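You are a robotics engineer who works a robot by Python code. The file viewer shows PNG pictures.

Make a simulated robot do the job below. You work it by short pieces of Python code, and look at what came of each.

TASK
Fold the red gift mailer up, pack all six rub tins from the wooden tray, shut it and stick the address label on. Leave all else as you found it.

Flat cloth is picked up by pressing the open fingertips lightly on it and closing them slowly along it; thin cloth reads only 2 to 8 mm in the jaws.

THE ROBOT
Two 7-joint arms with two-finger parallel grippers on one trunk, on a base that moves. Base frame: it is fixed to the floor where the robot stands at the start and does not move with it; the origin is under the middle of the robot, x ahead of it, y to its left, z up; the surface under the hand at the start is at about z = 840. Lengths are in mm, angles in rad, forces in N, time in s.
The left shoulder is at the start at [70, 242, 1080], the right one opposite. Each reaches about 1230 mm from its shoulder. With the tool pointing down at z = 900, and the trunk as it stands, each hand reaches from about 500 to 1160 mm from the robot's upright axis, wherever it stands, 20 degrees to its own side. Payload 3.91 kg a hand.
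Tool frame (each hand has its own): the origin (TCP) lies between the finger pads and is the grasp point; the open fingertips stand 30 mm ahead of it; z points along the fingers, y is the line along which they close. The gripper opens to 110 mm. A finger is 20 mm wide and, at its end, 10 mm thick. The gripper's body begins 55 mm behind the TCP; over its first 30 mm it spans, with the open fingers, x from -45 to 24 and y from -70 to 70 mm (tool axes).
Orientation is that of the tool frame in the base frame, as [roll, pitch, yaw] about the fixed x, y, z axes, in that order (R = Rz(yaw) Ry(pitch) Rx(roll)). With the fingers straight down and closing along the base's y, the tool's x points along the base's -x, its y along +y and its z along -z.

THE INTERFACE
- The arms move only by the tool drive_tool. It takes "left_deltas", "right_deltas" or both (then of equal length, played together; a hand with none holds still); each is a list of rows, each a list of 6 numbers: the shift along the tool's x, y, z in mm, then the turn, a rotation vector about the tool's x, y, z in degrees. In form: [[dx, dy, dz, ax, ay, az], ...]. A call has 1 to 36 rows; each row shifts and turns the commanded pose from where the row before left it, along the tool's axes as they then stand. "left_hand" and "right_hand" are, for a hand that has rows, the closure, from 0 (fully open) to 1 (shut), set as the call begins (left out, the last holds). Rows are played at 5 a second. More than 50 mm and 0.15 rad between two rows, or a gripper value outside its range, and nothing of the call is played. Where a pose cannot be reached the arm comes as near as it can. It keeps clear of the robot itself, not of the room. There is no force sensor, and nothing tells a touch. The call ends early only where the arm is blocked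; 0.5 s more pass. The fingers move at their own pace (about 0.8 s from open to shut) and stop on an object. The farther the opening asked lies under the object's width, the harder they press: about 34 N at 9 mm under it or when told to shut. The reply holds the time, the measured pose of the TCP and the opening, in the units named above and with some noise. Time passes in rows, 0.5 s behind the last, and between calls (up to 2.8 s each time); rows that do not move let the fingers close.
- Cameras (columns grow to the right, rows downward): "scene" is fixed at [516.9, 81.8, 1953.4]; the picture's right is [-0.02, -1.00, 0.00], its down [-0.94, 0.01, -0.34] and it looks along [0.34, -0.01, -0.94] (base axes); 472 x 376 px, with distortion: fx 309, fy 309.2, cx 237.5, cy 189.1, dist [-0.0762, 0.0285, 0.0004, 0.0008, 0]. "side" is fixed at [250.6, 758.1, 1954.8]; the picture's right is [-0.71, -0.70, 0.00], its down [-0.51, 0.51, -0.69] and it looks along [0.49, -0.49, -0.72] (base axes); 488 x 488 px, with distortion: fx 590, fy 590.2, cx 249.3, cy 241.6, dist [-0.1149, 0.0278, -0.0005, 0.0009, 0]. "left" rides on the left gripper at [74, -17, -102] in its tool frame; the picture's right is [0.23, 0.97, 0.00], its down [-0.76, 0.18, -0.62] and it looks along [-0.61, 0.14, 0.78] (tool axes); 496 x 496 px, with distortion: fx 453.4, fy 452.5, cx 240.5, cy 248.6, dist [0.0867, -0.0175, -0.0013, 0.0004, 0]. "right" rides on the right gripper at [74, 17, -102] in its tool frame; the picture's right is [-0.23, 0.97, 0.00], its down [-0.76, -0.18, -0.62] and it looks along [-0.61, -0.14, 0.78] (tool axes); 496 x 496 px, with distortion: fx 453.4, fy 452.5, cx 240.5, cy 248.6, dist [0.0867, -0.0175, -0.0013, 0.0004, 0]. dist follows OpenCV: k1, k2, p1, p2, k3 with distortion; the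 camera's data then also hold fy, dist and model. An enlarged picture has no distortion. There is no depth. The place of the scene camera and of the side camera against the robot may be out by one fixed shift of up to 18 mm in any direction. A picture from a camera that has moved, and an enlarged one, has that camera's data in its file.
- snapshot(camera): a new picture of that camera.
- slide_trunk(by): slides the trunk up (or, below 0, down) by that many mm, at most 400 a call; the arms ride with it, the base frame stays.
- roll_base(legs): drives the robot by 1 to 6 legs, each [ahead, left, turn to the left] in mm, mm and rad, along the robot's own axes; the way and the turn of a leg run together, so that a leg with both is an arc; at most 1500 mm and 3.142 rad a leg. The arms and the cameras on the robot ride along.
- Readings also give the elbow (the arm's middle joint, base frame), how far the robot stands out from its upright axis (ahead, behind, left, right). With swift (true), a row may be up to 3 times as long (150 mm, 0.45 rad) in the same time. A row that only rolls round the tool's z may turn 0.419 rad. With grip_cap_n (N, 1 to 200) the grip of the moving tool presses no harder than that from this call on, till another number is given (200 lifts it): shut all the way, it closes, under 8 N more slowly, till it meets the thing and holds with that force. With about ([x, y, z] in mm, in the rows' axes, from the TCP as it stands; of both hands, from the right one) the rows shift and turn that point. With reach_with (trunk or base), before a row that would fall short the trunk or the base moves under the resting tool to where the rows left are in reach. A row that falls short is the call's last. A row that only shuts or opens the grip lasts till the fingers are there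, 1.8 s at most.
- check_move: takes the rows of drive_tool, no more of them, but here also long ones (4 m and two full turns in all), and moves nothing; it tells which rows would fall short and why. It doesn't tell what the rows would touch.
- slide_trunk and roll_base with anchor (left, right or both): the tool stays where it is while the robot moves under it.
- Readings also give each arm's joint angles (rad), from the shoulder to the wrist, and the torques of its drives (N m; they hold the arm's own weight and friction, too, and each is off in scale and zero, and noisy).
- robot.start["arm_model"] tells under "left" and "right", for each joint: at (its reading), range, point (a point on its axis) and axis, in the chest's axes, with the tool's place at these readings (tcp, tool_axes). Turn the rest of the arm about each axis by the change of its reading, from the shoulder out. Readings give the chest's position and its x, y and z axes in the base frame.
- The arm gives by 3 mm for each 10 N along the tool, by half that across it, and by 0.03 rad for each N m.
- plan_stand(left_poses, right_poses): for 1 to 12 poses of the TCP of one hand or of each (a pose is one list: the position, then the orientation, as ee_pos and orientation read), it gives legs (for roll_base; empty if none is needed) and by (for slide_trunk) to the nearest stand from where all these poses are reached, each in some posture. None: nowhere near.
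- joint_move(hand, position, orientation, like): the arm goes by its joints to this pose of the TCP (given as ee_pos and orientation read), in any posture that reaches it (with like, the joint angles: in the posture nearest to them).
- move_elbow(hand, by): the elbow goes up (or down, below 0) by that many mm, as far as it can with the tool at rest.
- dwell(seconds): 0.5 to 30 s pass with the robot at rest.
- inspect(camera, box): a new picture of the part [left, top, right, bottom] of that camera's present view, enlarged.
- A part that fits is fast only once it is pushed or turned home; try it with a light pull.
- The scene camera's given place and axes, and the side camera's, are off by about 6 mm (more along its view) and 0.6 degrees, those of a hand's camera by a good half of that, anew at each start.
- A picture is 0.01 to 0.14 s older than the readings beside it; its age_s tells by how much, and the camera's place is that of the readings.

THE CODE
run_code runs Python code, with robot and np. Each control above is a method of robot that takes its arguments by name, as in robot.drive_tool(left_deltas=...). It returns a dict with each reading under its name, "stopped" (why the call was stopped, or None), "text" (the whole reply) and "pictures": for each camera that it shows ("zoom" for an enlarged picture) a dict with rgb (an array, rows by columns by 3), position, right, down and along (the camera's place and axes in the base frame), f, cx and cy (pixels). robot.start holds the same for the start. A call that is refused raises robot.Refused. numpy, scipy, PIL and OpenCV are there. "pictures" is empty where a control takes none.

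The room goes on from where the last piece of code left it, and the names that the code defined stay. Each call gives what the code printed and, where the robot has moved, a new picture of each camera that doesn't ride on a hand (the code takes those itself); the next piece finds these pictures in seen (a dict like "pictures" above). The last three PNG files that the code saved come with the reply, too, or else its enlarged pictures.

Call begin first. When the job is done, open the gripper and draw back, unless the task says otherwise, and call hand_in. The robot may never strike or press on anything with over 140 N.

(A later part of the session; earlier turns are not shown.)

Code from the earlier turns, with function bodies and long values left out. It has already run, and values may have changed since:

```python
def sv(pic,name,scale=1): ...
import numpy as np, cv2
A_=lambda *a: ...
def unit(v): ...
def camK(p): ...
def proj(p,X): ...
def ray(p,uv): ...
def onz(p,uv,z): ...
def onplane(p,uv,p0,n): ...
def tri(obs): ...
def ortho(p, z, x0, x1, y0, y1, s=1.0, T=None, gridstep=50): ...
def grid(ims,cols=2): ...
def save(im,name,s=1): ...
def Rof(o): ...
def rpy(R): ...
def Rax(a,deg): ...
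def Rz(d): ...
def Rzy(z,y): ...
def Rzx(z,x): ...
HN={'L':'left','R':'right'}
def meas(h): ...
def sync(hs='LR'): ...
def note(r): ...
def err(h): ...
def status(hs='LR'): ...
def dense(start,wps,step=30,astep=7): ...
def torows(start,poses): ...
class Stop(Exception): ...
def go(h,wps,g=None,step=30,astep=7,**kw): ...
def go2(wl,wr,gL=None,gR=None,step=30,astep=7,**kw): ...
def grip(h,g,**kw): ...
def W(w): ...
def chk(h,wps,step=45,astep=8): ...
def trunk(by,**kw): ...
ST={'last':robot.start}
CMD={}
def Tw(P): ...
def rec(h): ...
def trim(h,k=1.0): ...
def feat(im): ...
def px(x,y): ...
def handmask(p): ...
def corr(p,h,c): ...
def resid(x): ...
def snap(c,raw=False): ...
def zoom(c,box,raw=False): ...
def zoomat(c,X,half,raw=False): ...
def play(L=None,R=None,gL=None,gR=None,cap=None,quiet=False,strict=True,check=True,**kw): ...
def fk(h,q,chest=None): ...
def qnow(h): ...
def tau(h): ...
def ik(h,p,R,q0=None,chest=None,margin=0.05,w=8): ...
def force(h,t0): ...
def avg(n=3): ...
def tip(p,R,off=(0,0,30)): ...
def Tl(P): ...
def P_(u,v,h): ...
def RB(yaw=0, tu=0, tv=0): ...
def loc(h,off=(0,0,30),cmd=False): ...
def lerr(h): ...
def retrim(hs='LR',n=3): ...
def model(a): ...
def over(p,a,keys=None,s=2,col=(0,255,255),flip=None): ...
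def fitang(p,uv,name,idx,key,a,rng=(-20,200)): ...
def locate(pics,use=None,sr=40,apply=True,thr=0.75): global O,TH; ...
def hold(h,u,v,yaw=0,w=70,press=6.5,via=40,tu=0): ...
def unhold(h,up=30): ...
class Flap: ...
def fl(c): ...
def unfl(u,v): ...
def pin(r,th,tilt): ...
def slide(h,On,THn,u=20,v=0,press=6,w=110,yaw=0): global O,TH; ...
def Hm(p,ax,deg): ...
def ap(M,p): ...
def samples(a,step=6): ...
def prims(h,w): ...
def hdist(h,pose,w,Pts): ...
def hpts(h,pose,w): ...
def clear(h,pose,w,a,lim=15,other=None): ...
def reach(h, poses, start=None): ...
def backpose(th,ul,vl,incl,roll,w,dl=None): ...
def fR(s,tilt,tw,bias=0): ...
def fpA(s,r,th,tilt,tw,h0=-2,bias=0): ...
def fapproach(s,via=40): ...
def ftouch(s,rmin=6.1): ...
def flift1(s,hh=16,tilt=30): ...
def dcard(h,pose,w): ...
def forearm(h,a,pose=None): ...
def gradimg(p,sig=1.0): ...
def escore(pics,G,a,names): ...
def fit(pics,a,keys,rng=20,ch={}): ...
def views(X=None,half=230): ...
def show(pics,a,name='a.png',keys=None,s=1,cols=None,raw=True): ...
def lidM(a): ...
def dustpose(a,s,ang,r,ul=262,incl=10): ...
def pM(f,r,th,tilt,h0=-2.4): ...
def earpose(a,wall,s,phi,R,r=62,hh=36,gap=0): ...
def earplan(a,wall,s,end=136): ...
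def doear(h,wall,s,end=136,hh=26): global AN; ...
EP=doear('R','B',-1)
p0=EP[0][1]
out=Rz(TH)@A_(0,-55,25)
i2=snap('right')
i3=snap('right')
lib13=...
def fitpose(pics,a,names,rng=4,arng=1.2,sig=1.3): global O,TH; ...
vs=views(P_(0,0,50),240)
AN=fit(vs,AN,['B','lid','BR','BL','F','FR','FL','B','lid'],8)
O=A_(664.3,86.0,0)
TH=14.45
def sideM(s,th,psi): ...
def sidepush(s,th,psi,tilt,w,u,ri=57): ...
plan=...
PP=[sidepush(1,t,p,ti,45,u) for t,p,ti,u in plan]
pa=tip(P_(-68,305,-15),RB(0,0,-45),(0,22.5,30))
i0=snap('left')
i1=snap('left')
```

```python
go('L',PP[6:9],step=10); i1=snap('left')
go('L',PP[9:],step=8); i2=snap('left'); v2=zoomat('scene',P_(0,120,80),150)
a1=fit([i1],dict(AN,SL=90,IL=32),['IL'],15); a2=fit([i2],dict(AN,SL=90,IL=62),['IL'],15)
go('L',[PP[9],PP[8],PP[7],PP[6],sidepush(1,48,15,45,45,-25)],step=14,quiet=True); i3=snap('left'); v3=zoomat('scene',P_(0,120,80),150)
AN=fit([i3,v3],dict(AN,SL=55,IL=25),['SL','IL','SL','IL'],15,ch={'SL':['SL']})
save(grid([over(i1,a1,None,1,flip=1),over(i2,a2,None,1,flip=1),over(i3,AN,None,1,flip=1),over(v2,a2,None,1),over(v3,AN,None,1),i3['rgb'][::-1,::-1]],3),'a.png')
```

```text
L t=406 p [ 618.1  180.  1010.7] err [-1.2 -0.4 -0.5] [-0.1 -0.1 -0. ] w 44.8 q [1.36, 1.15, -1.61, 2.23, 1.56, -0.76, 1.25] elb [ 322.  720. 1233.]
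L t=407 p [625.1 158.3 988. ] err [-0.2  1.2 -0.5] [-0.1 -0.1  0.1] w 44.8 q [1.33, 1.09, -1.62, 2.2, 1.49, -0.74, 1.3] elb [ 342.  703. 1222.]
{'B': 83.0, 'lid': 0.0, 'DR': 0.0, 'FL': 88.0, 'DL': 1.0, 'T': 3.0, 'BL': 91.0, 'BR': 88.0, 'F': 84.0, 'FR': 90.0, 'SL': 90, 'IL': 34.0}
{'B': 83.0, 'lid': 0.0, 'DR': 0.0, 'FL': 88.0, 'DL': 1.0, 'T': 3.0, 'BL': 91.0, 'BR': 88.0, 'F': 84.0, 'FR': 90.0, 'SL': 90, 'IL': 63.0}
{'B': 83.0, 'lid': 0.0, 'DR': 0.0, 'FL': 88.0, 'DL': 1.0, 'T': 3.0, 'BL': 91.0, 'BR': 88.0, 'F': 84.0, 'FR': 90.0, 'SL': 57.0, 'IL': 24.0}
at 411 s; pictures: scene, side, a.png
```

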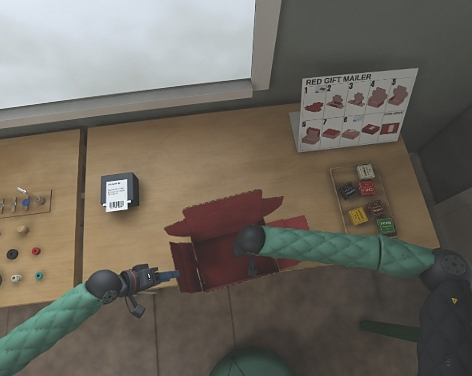

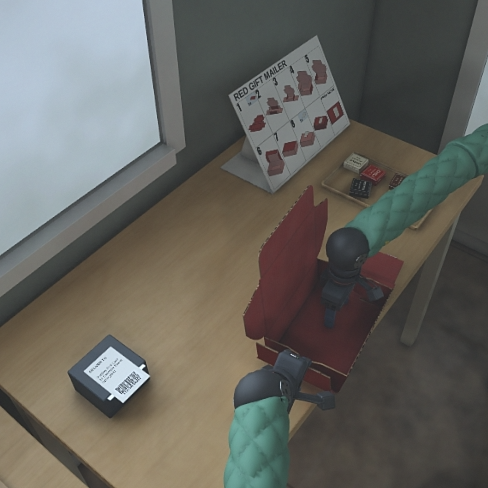

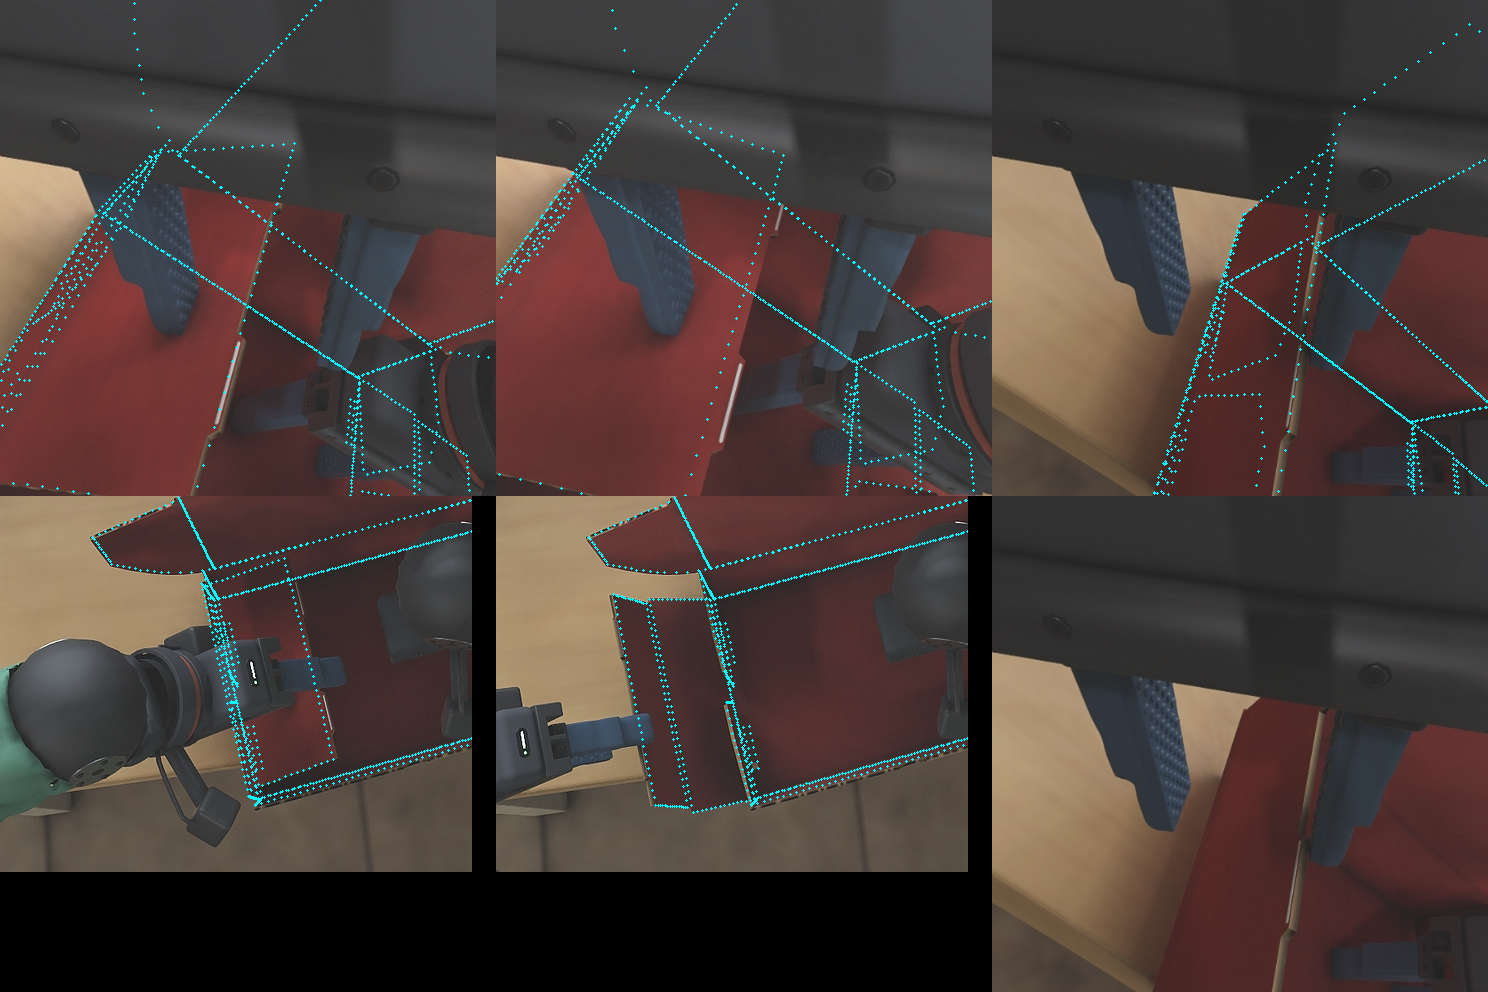

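```python
p,R=CMD['L']; go('L',[(p+A_(0,0,12)-R[:,2]*12,None),(p-R[:,2]*70+A_(0,0,10),None)],quiet=True,step=12)
i3=snap('left'); v3=zoomat('scene',P_(0,120,80),150)
AN=fit([i3,v3],AN,['SL','IL','SL','IL'],12,ch={'SL':['SL']})
def pinch(s,psi,h1,r2,u=0,gap=0.5,th=90):
    C1=ap(Hm((0,s*131.5,-1.1),(s,0,0),th),(u,s*(131.5+h1),-2.4-gap)); C2=ap(sideM(s,th,psi),(u,s*(215+r2),-2.4))
    d=C1-C2; w=np.linalg.norm(d); tilt=np.degrees(np.arctan2(-d[2],s*d[1]))
    return tip(P_(*((C1+C2)/2)),RB(0,0,-s*tilt)),w,tilt
PLAN=[(psi,np.interp(psi,[40,90,135,160,180],[36,36,30,20,14]),np.interp(psi,[40,135,180],[58,58,62])) for psi in [40,55,70,82,94,104,113,121,128,135,142,149,155,161,167]]
for psi,h1,r2 in PLAN:
    p,w,t=pinch(1,psi,h1,r2); print(psi,'w %.0f tilt %.0f'%(w,t),clear('L',p,w,dict(AN,SL=90,IL=psi),other=('R',meas('R'),70)))
def wallpush(s,th,h1,tilt,w,u=0): return tip(P_(*ap(Hm((0,s*131.5,-1.1),(s,0,0),th),(u,s*(131.5+h1),-2.9))),RB(0,0,-s*tilt),(0,s*w/2,30))
for th in [40,57,70,80,90]: print(th,clear('L',wallpush(1,th,np.interp(th,[57,90],[48,36]),66,20),20,dict(AN,SL=max(th,57))))
save(grid([over(i3,AN,None,1,flip=1),over(v3,AN,None,1)]),'a.png')
```

```text
{'B': 83.0, 'lid': 0.0, 'DR': 0.0, 'FL': 88.0, 'DL': 1.0, 'T': 3.0, 'BL': 91.0, 'BR': 88.0, 'F': 84.0, 'FR': 90.0, 'SL': 56.0, 'IL': 25.0}
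40 w 101 tilt 66 f+/FL 3, f+/BL 7, f+/SL 2, f-/IL 1
55 w 96 tilt 58 f+/FL 3, f+/BL 7, f+/SL 2, f-/IL 1
70 w 90 tilt 49 f+/FL 3, f+/BL 7, f+/SL 2, f-/IL 1
82 w 84 tilt 41 f+/FL 3, f+/BL 7, f+/SL 2, f-/IL 1
94 w 78 tilt 34 f+/FL 3, f+/BL 7, f+/SL 2, f-/IL 1
104 w 72 tilt 28 f+/FL 3, f+/BL 7, f+/SL 2, f-/IL 1
113 w 66 tilt 23 f+/FL 3, f+/BL 7, f+/SL 2, f-/IL 1
121 w 61 tilt 19 f+/FL 3, f+/BL 7, f+/SL 2, f-/IL 1
128 w 56 tilt 15 f+/FL 3, f+/BL 7, f+/SL 2, f-/IL 1
135 w 51 tilt 11 f+/FL 3, f+/BL 7, f+/SL 2, f-/IL 1
142 w 46 tilt 8 f+/FL 3, f+/BL 7, f+/SL 2, f-/IL 2
149 w 40 tilt 6 f+/FL 3, f+/BL 7, f+/SL 2, f+/IL 14, f-/IL 2
155 w 35 tilt 5 f+/FL 3, f+/BL 7, f+/SL 2, f+/IL 13, f-/IL 1
161 w 29 tilt 3 f+/FL 3, f+/BL 7, f+/SL 2, f+/IL 12, f-/IL 1
167 w 23 tilt 2 f+/FL 3, f+/BL 7, f-/BL 15, f+/SL 2, f+/IL 10, f-/IL 1
40 f-/SL -5, f-/IL 3
57 f+/SL 2, f-/SL 3, f-/IL -6
70 f-/FL 5, f-/BL 9, f+/SL 2, f-/SL -6, f-/IL -1
80 f+/FL 9, f-/FL 1, f+/BL 14, f-/BL 3, f+/SL 2, f-/SL -6, f-/IL 6
90 f+/FL 3, f-/FL 1, f+/BL 7, f-/BL 1, f+/SL 2, f-/SL -5, f-/IL 13
at 412 s; pictures: scene, side, a.png
```

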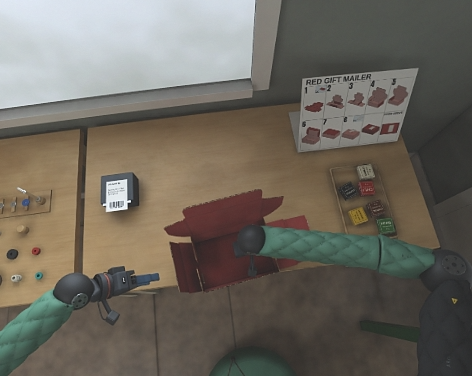

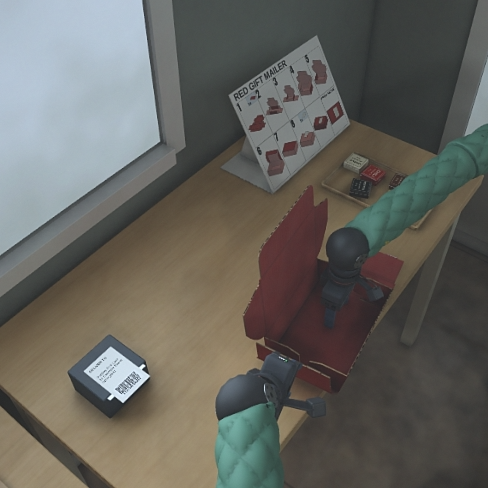

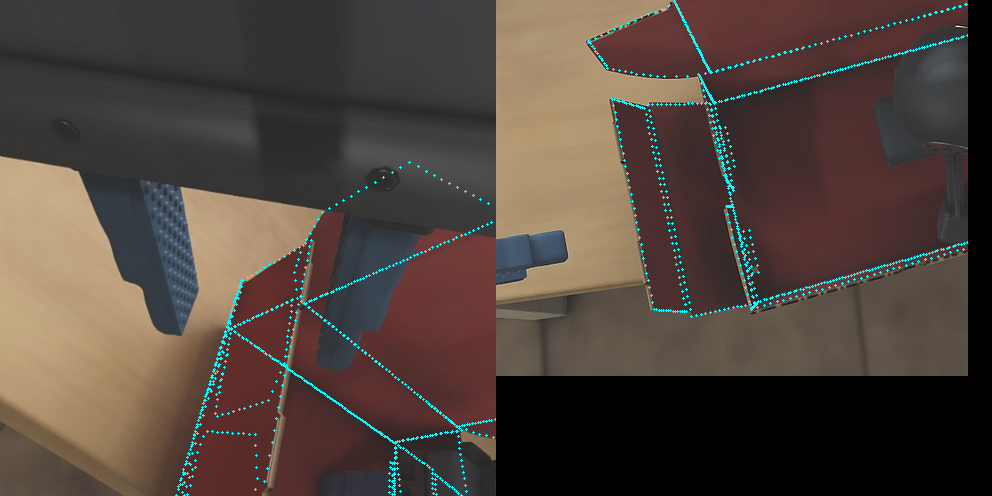

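```python
def stub(s,v,hh,tilt,u=0): return tip(P_(u,s*v,hh),RB(0,0,-s*tilt))
go('L',[stub(1,240,110,60),stub(1,205,72,72)],g=1,quiet=True); retrim('L',2)
go('L',[stub(1,180,72,72),stub(1,162,78,72),stub(1,144,82,72)],step=8,quiet=True)
p,w,t=pinch(1,*PLAN[0]); grip('L',W(w),quiet=True); i0=snap('left')
go('L',[p],step=7,quiet=True); i1=snap('left')
def roll(h,s,plan):
    for q in plan:
        p,w,t=pinch(s,*q); go(h,[p],g=W(w),astep=5,quiet=True); print(q[0],'w %.0f/%.1f'%(w,ST['last'][HN[h]+'_width']),lerr(h),end='; ')
    print()
roll('L',1,PLAN[1:5]); i2=snap('left'); v2=zoomat('scene',P_(0,110,80),130); v3=zoomat('side',P_(0,110,60),130)
a=dict(AN,SL=90,IL=94)
save(grid([over(i0,dict(AN,SL=80,IL=28),None,1,flip=1),over(i1,dict(AN,SL=90,IL=40),None,1,flip=1),over(i2,a,None,1,flip=1),over(v2,a,None,1),over(v3,a,None,1),i2['rgb'][::-1,::-1]],3),'a.png')
```

```text
trim {'L': array([-0.2,  2. , -1.4])}
55 w 96/95.8 [-1.3  0.1  0.9]; 70 w 90/90.1 [0.4 0.7 0. ]; 82 w 84/84.2 [-1.7  0.3  0.1]; 94 w 78/77.5 [-0.7 -0.3  2.2];
at 423 s; pictures: scene, side, a.png
```

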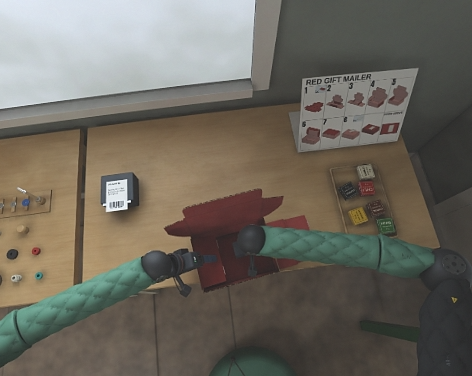

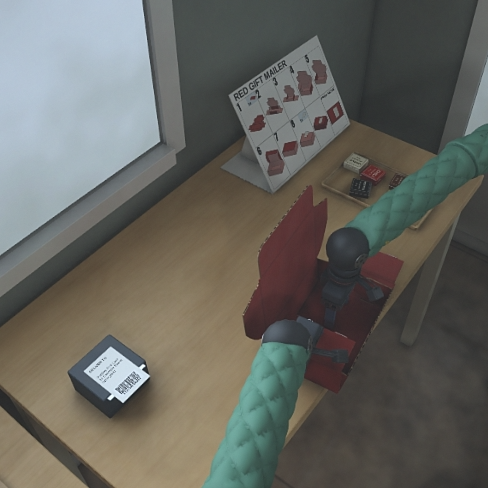

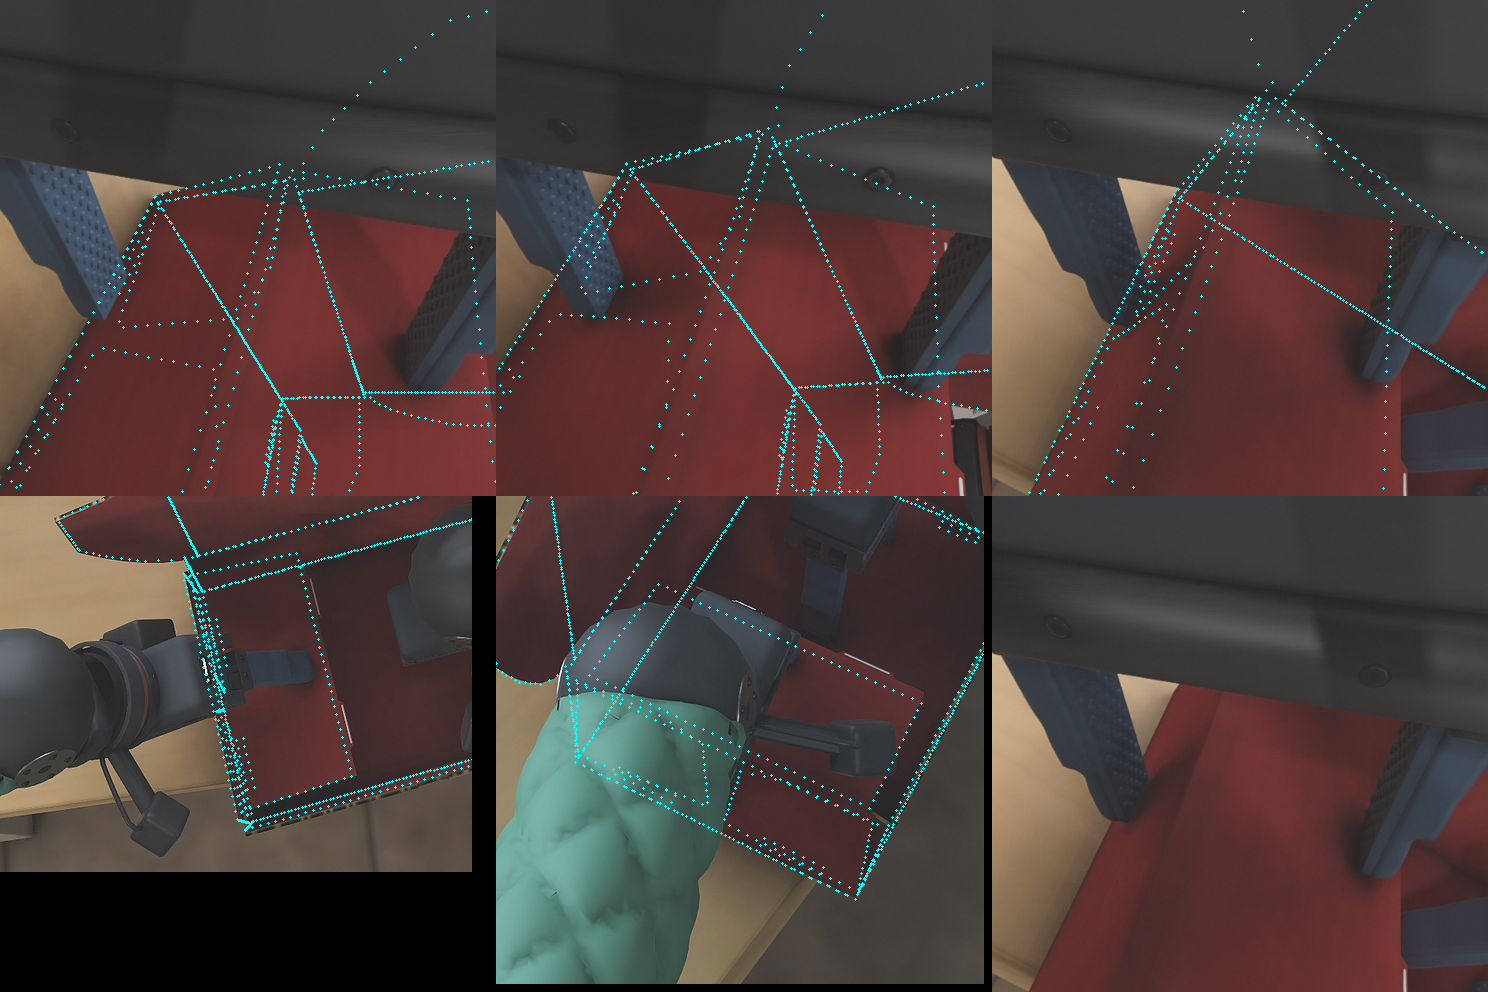

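```python
roll('L',1,[q+(0,1.5) for q in PLAN[5:13]]); i2=snap('left'); v2=zoomat('scene',P_(0,110,50),110); v3=zoomat('side',P_(0,110,60),130)
a=dict(AN,SL=90,IL=155)
save(grid([over(i2,a,None,1,flip=1),over(v2,a,None,1),over(v3,a,None,1),i2['rgb'][::-1,::-1],v2['rgb'],v3['rgb']],3),'a.png')
```

```text
104 w 73/72.8 [0.2 1.  2.8]; 113 w 67/67.9 [-0.1  0.9  0.4]; 121 w 62/62.2 [-1.7  0.3  0.9]; 128 w 57/57.4 [-0.3 -0.3  0.8]; 135 w 52/51.4 [-1.5 -0.3  1. ]; 142 w 47/46.6 [-0.8 -0.2  1.5]; 149 w 41/52.9 [-1.2 -0.4  0.3]; 155 w 36/35.8 [-0.7 -0.1  0.5];
at 430 s; pictures: scene, side, a.png
```

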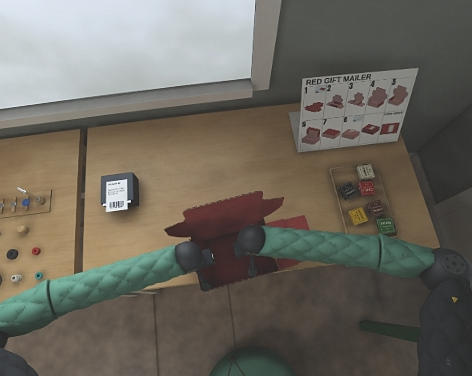

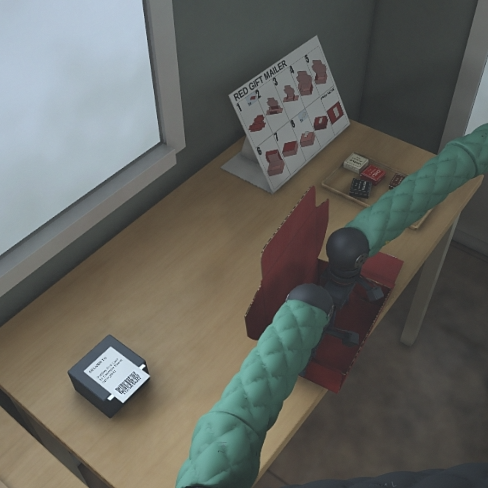

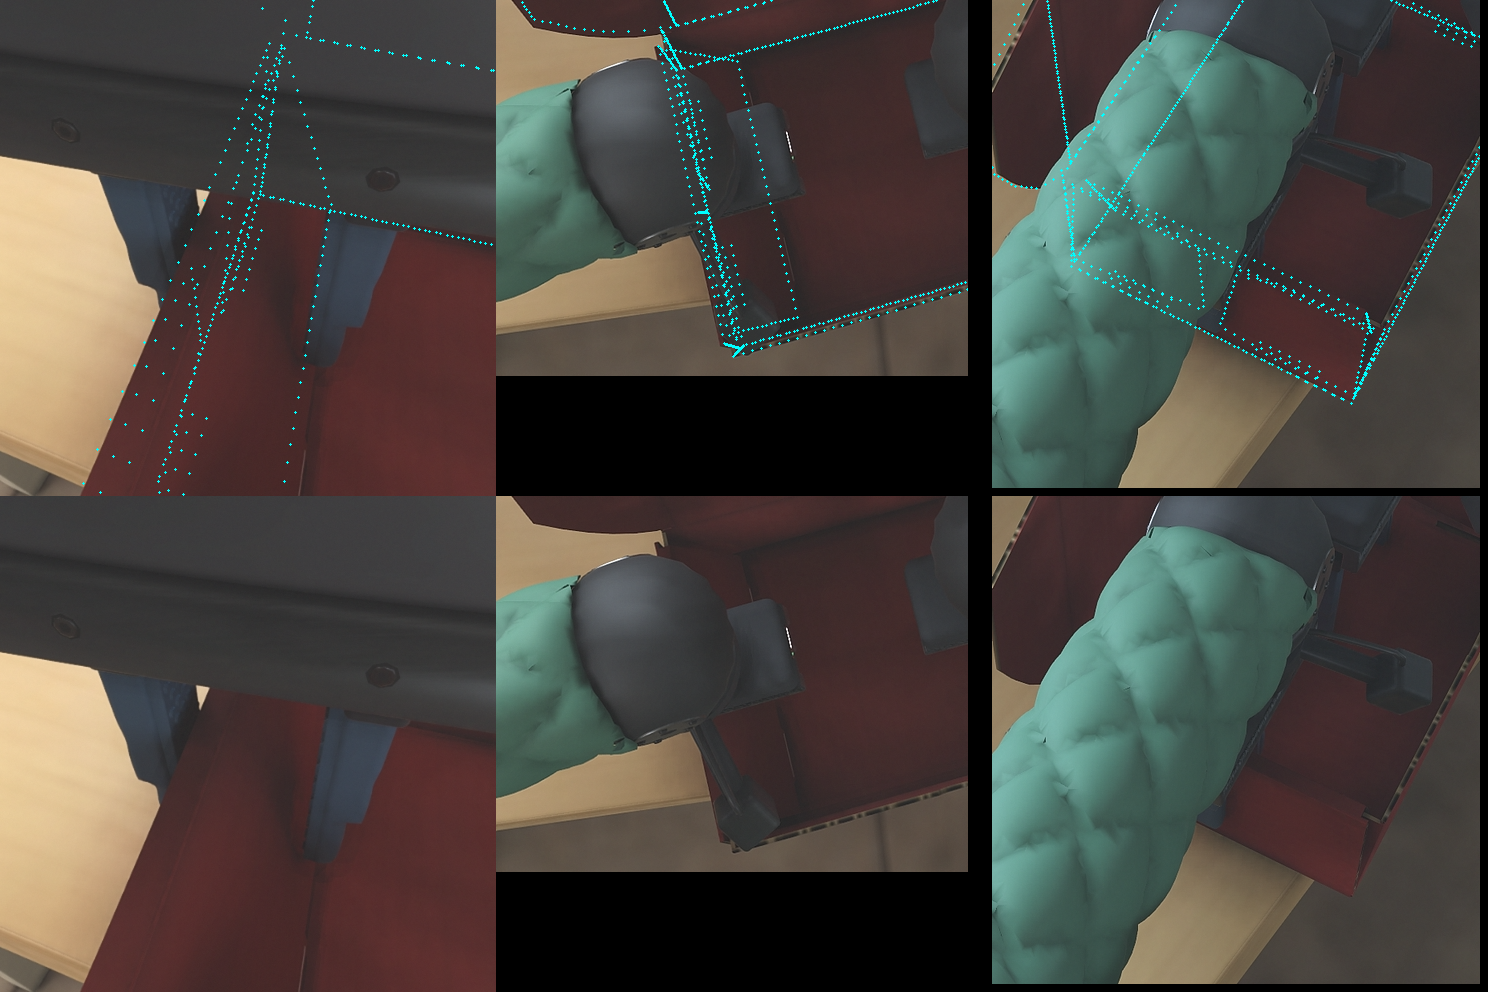

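```python
roll('L',1,[q+(0,1.0) for q in PLAN[13:]])
def squeeze(h,s,ws,hh=14,u=0):
    for w in ws:
        go(h,[tip(P_(u,s*(133.3-max(w,9.5)/2),hh),RB())],g=W(w),quiet=True); note(robot.dwell(seconds=0.5)); print('w %.0f/%.1f'%(w,ST['last'][HN[h]+'_width']),lerr(h),end='; ')
    print()
squeeze('L',1,[18,13,8]); i2=snap('left')
save(grid([over(i2,dict(AN,SL=90,IL=180),None,1,flip=1),i2['rgb'][::-1,::-1]],2),'a.png')
```

```text
161 w 30/29.8 [-0.9 -1.1  0.1]; 167 w 24/24.3 [-1.2 -1.4  1.4]; 
w 18/19.2 [-0.6 -0.4  1.4]; w 13/14.6 [-0.4 -0.8  0.7]; w 8/8.9 [-0.6 -0.2  1.2];
at 435 s; pictures: scene, side, a.png
```

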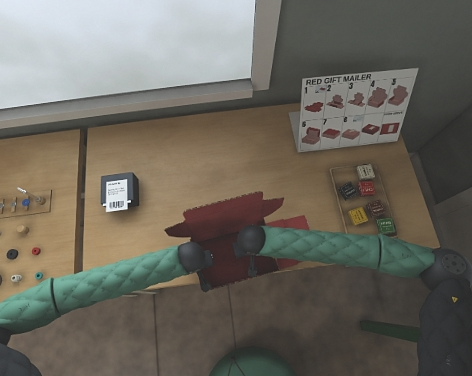

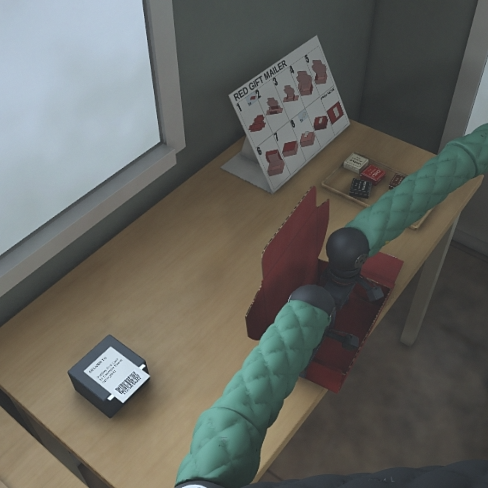

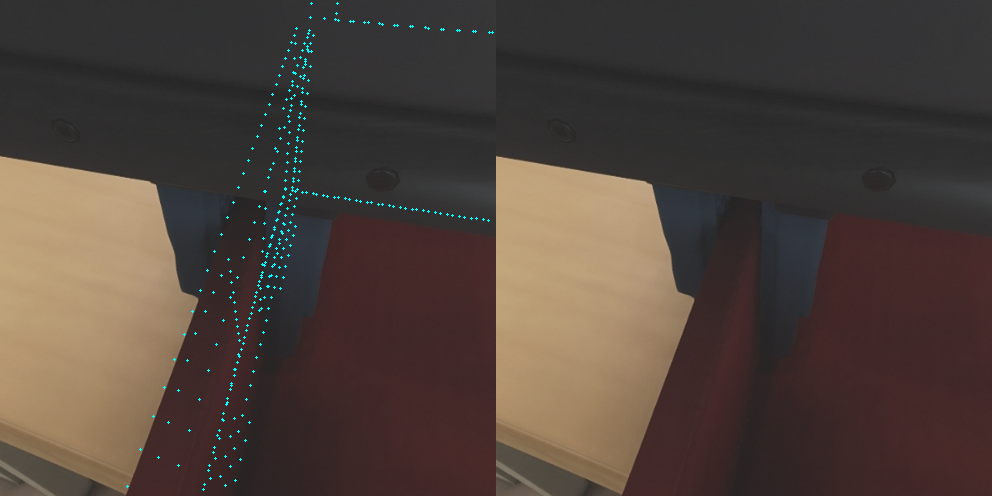

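```python
squeeze('L',1,[3])
grip('L',W(16),quiet=True); i1=snap('left')
grip('L',W(40),quiet=True); i2=snap('left')
def gam(im,g=0.6): return (255*(np.asarray(im)/255.)**g).astype(np.uint8)
z=zoomat('left',P_(-45,122,0),35)
save(gam(grid([i1['rgb'][::-1,::-1],i2['rgb'][::-1,::-1],z['rgb'][::-1,::-1]],3)),'a.png')
```

```text
w 3/9.0 [-0.6 -0.2  1.2];
at 438 s; pictures: scene, side, a.png
```

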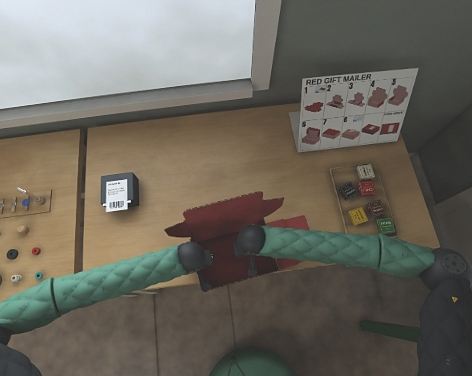

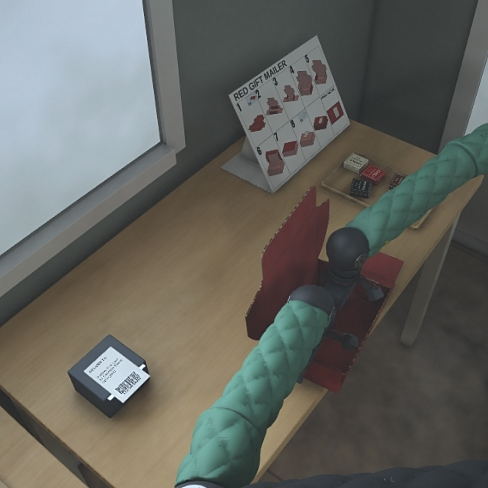

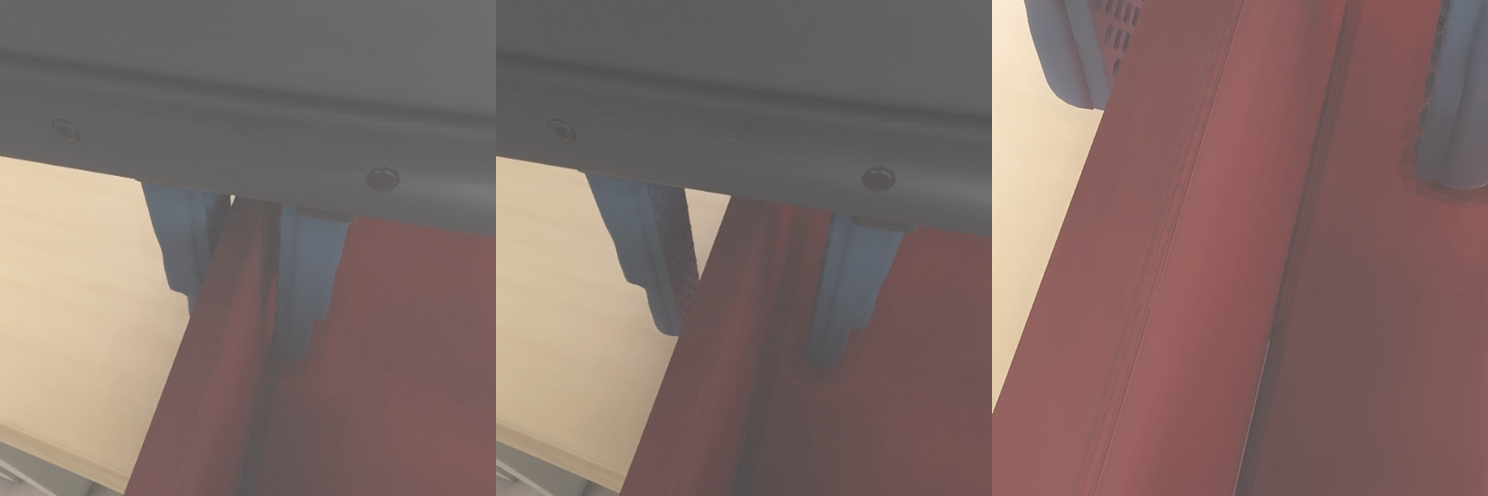

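```python
AN.update(SL=90,IL=180)
grip('L',W(14),quiet=True); grip('L',W(3),quiet=True)
unhold('R',110); go('R',[tip(P_(-30,-300,170),RB()),tip(P_(-40,-400,150),RB())],quiet=True)
P=[]
TH0,O0=TH,O.copy(); pl=Tl(CMD['L'][0]); Rl_=Rz(-TH)@CMD['L'][1]
for k in np.linspace(0,1,12)[1:]:
    TH=TH0+(-1.5-TH0)*k; O=O0+k*A_(2,0,0); P.append((Tw(pl),Rz(TH)@Rl_))
play(L=P)
grip('L',W(40),quiet=True)
go('L',[(CMD['L'][0]+A_(0,0,110),None,15),tip(P_(-30,430,150),RB())],quiet=True)
vs=views(P_(0,0,50),240)
locate(vs,use=[2,3,14,15,9,11,0,1],apply=False,sr=14); fitpose(vs,AN,['SR','IR','floor'])
AN=fit(vs,AN,['B','lid','BR','F','FR','B','lid','DL','DR'],8,ch={'B':['B','BR'],'F':['F','FR']})
show(vs,AN,s=1.5)
print(Tl(A_(527.6,608.5,0)+np.outer(np.linspace(0.15,0.65,6),A_(151.3,-1279.3,0))))
```

```text
L t=448 p [668.5 212.5 885.7] err [-1.2 -2.  -0.9] [-0.  -0.3  0.1] w 8.8 q [1.47, 0.88, -1.85, 2.01, 1.33, -1.27, 1.15] elb [ 440.  638. 1236.]
too few 0
pose shift 1.2 5.7 -0.50 O [667.6  91.6   0. ] TH -2.00
{'B': 84.0, 'lid': 1.0, 'DR': -2.0, 'FL': 88.0, 'DL': 8.0, 'T': 3.0, 'BL': 91.0, 'BR': 92.0, 'F': 87.0, 'FR': 91.0, 'SL': 90, 'IL': 180}
[[-128.6  320.7    0. ]
 [-109.   193.4    0. ]
 [ -89.4   66.     0. ]
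 [ -69.8  -61.3    0. ]
 [ -50.2 -188.6    0. ]
 [ -30.7 -315.9    0. ]]
at 455 s; pictures: scene, side, a.png
```

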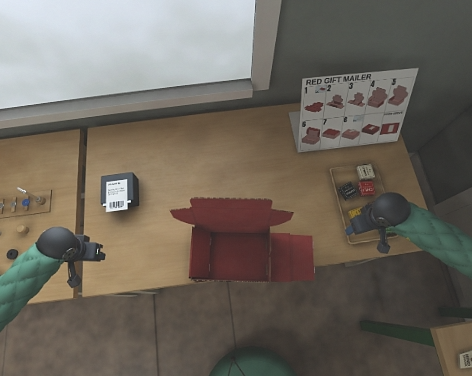

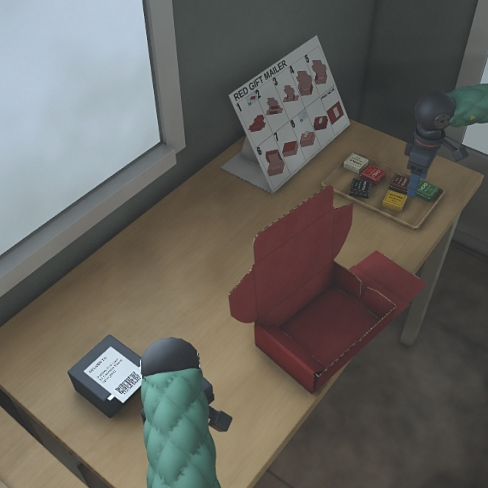

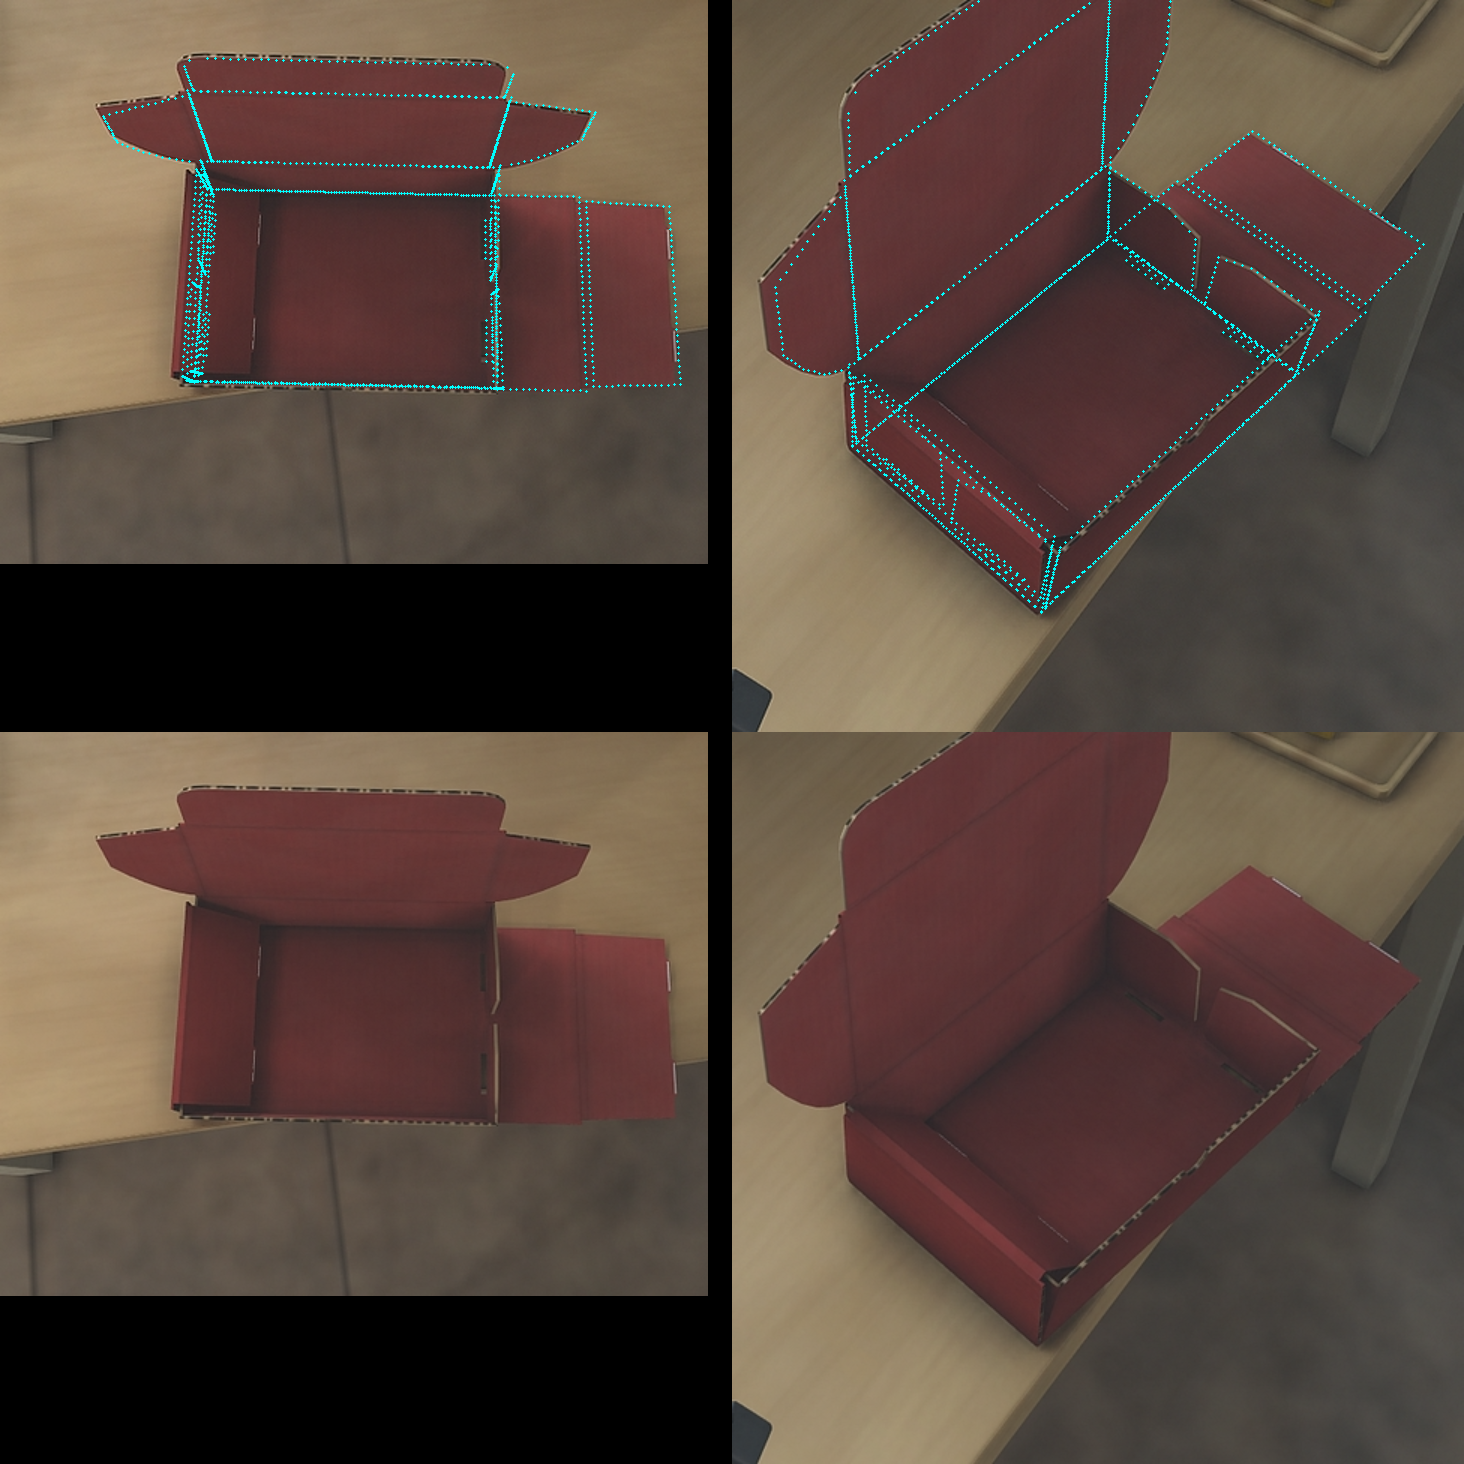

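```python
AN.update(SL=84,IL=140,DL=1)
fitpose(vs,AN,['SR','IR','floor','lid','T','DR'],rng=6); locate(vs,use=[2,3,14,15,9,11,0,1],apply=False,sr=14)
AN=fit(vs,AN,['SL','IL','B','lid','F','DL','DR'],10,ch={'B':['B','BR'],'F':['F','FR'],'SL':['SL']})
go('L',[tip(P_(-90,150,130),RB(0,25,0))],g=0)
i1=snap('left'); z1=zoomat('left',P_(-80,120,60),55)
go('R',[tip(P_(-10,-150,170),RB(-50)),tip(P_(-5,-10,110),RB(-90,0,0)@np.eye(3))],quiet=True)
save(gam(grid([over(i1,AN,None,1,flip=1),i1['rgb'][::-1,::-1],z1['rgb'][::-1,::-1],over(vs[0],AN,None,1),over(vs[1],AN,None,1)],3),0.7),'a.png')
```

```text
pose shift 0.0 3.0 -0.25 O [667.7  94.6   0. ] TH -2.25
locate n=4 in=4 shift (2.8, 1.3) rot -0.21 med 0.74
{'B': 84.0, 'lid': 1.0, 'DR': -2.0, 'FL': 88.0, 'DL': 3.0, 'T': 3.0, 'BL': 91.0, 'BR': 92.0, 'F': 87.0, 'FR': 91.0, 'SL': 87.0, 'IL': 138.0}
L t=458 p [ 570.6  249.1 1000. ] err [-0.4  0.6  0.2] [-0.2 -0.2  0.3] w 109.7 q [1.41, 1.15, -1.69, 2.45, 0.88, -1.33, 1.36] elb [ 317.  723. 1245.]
at 462 s; pictures: scene, side, a.png
```

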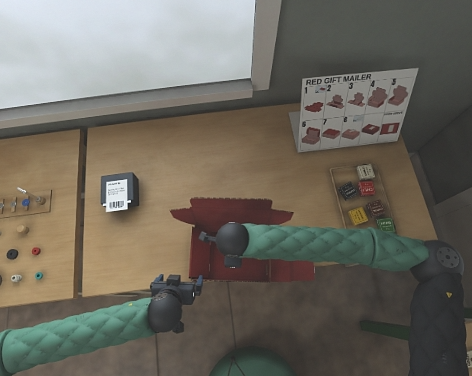

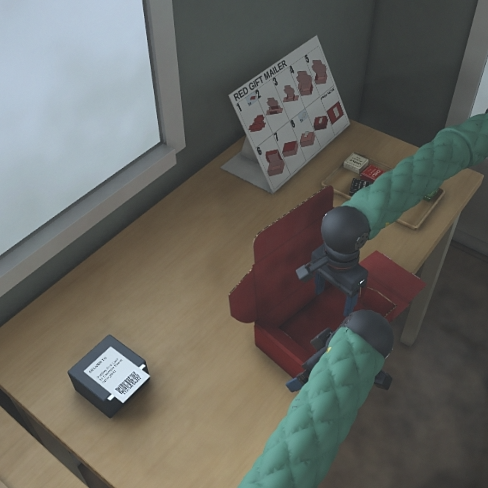

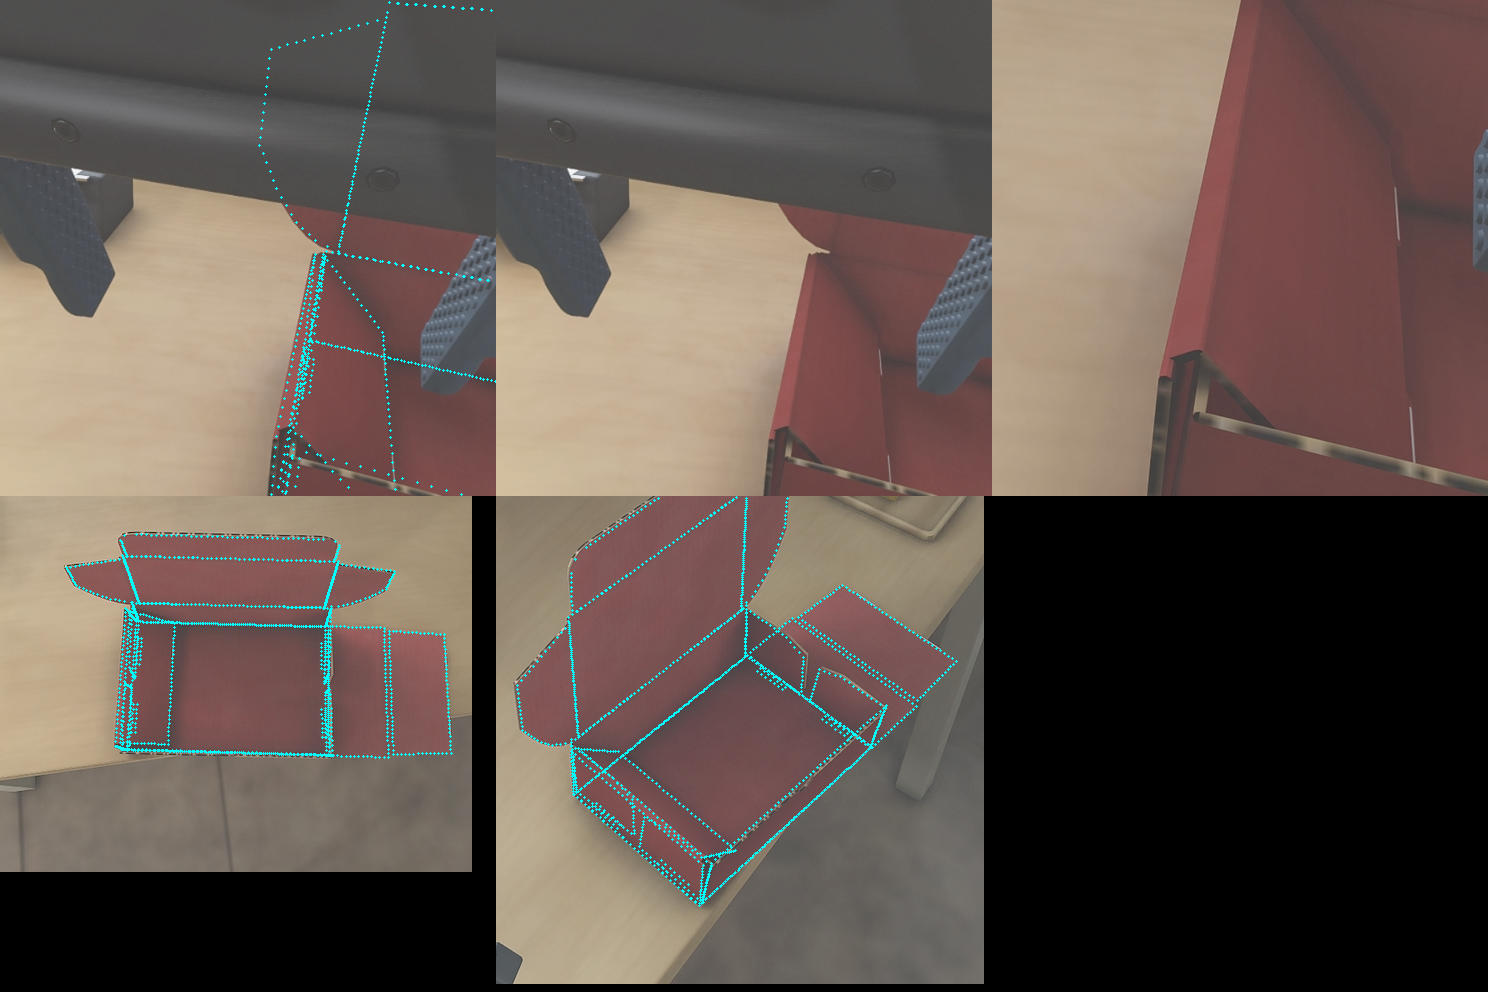

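```python
go('R',[tip(P_(-5,-40,130),RB(-90,0,0))],g=0,quiet=True)
r1=snap('right'); locate([r1],use=[2,3,14,15,9,11],apply=False,sr=14)
go('R',[tip(P_(-30,-170,170),RB(-45,0,0)),tip(P_(-40,-200,120),RB(0,0,0))],quiet=True)
r2=snap('right'); locate([r2],use=[2,3,14,15,9,11],apply=False,sr=14)
locate([r1,r2]+vs,use=[2,3,14,15,9,11],sr=14)
save(gam(grid([over(r1,AN,None,1.5,flip=1),over(r2,AN,None,1.5,flip=1)],2),0.7),'a.png')
```

```text
too few 0
locate n=2 in=1 shift (0.2, 1.7) rot 0.08 med 1.13
locate n=6 in=5 shift (2.7, 1.4) rot -0.15 med 0.84
O [670.5  95.9   0. ] TH -2.40
at 466 s; pictures: scene, side, a.png
```

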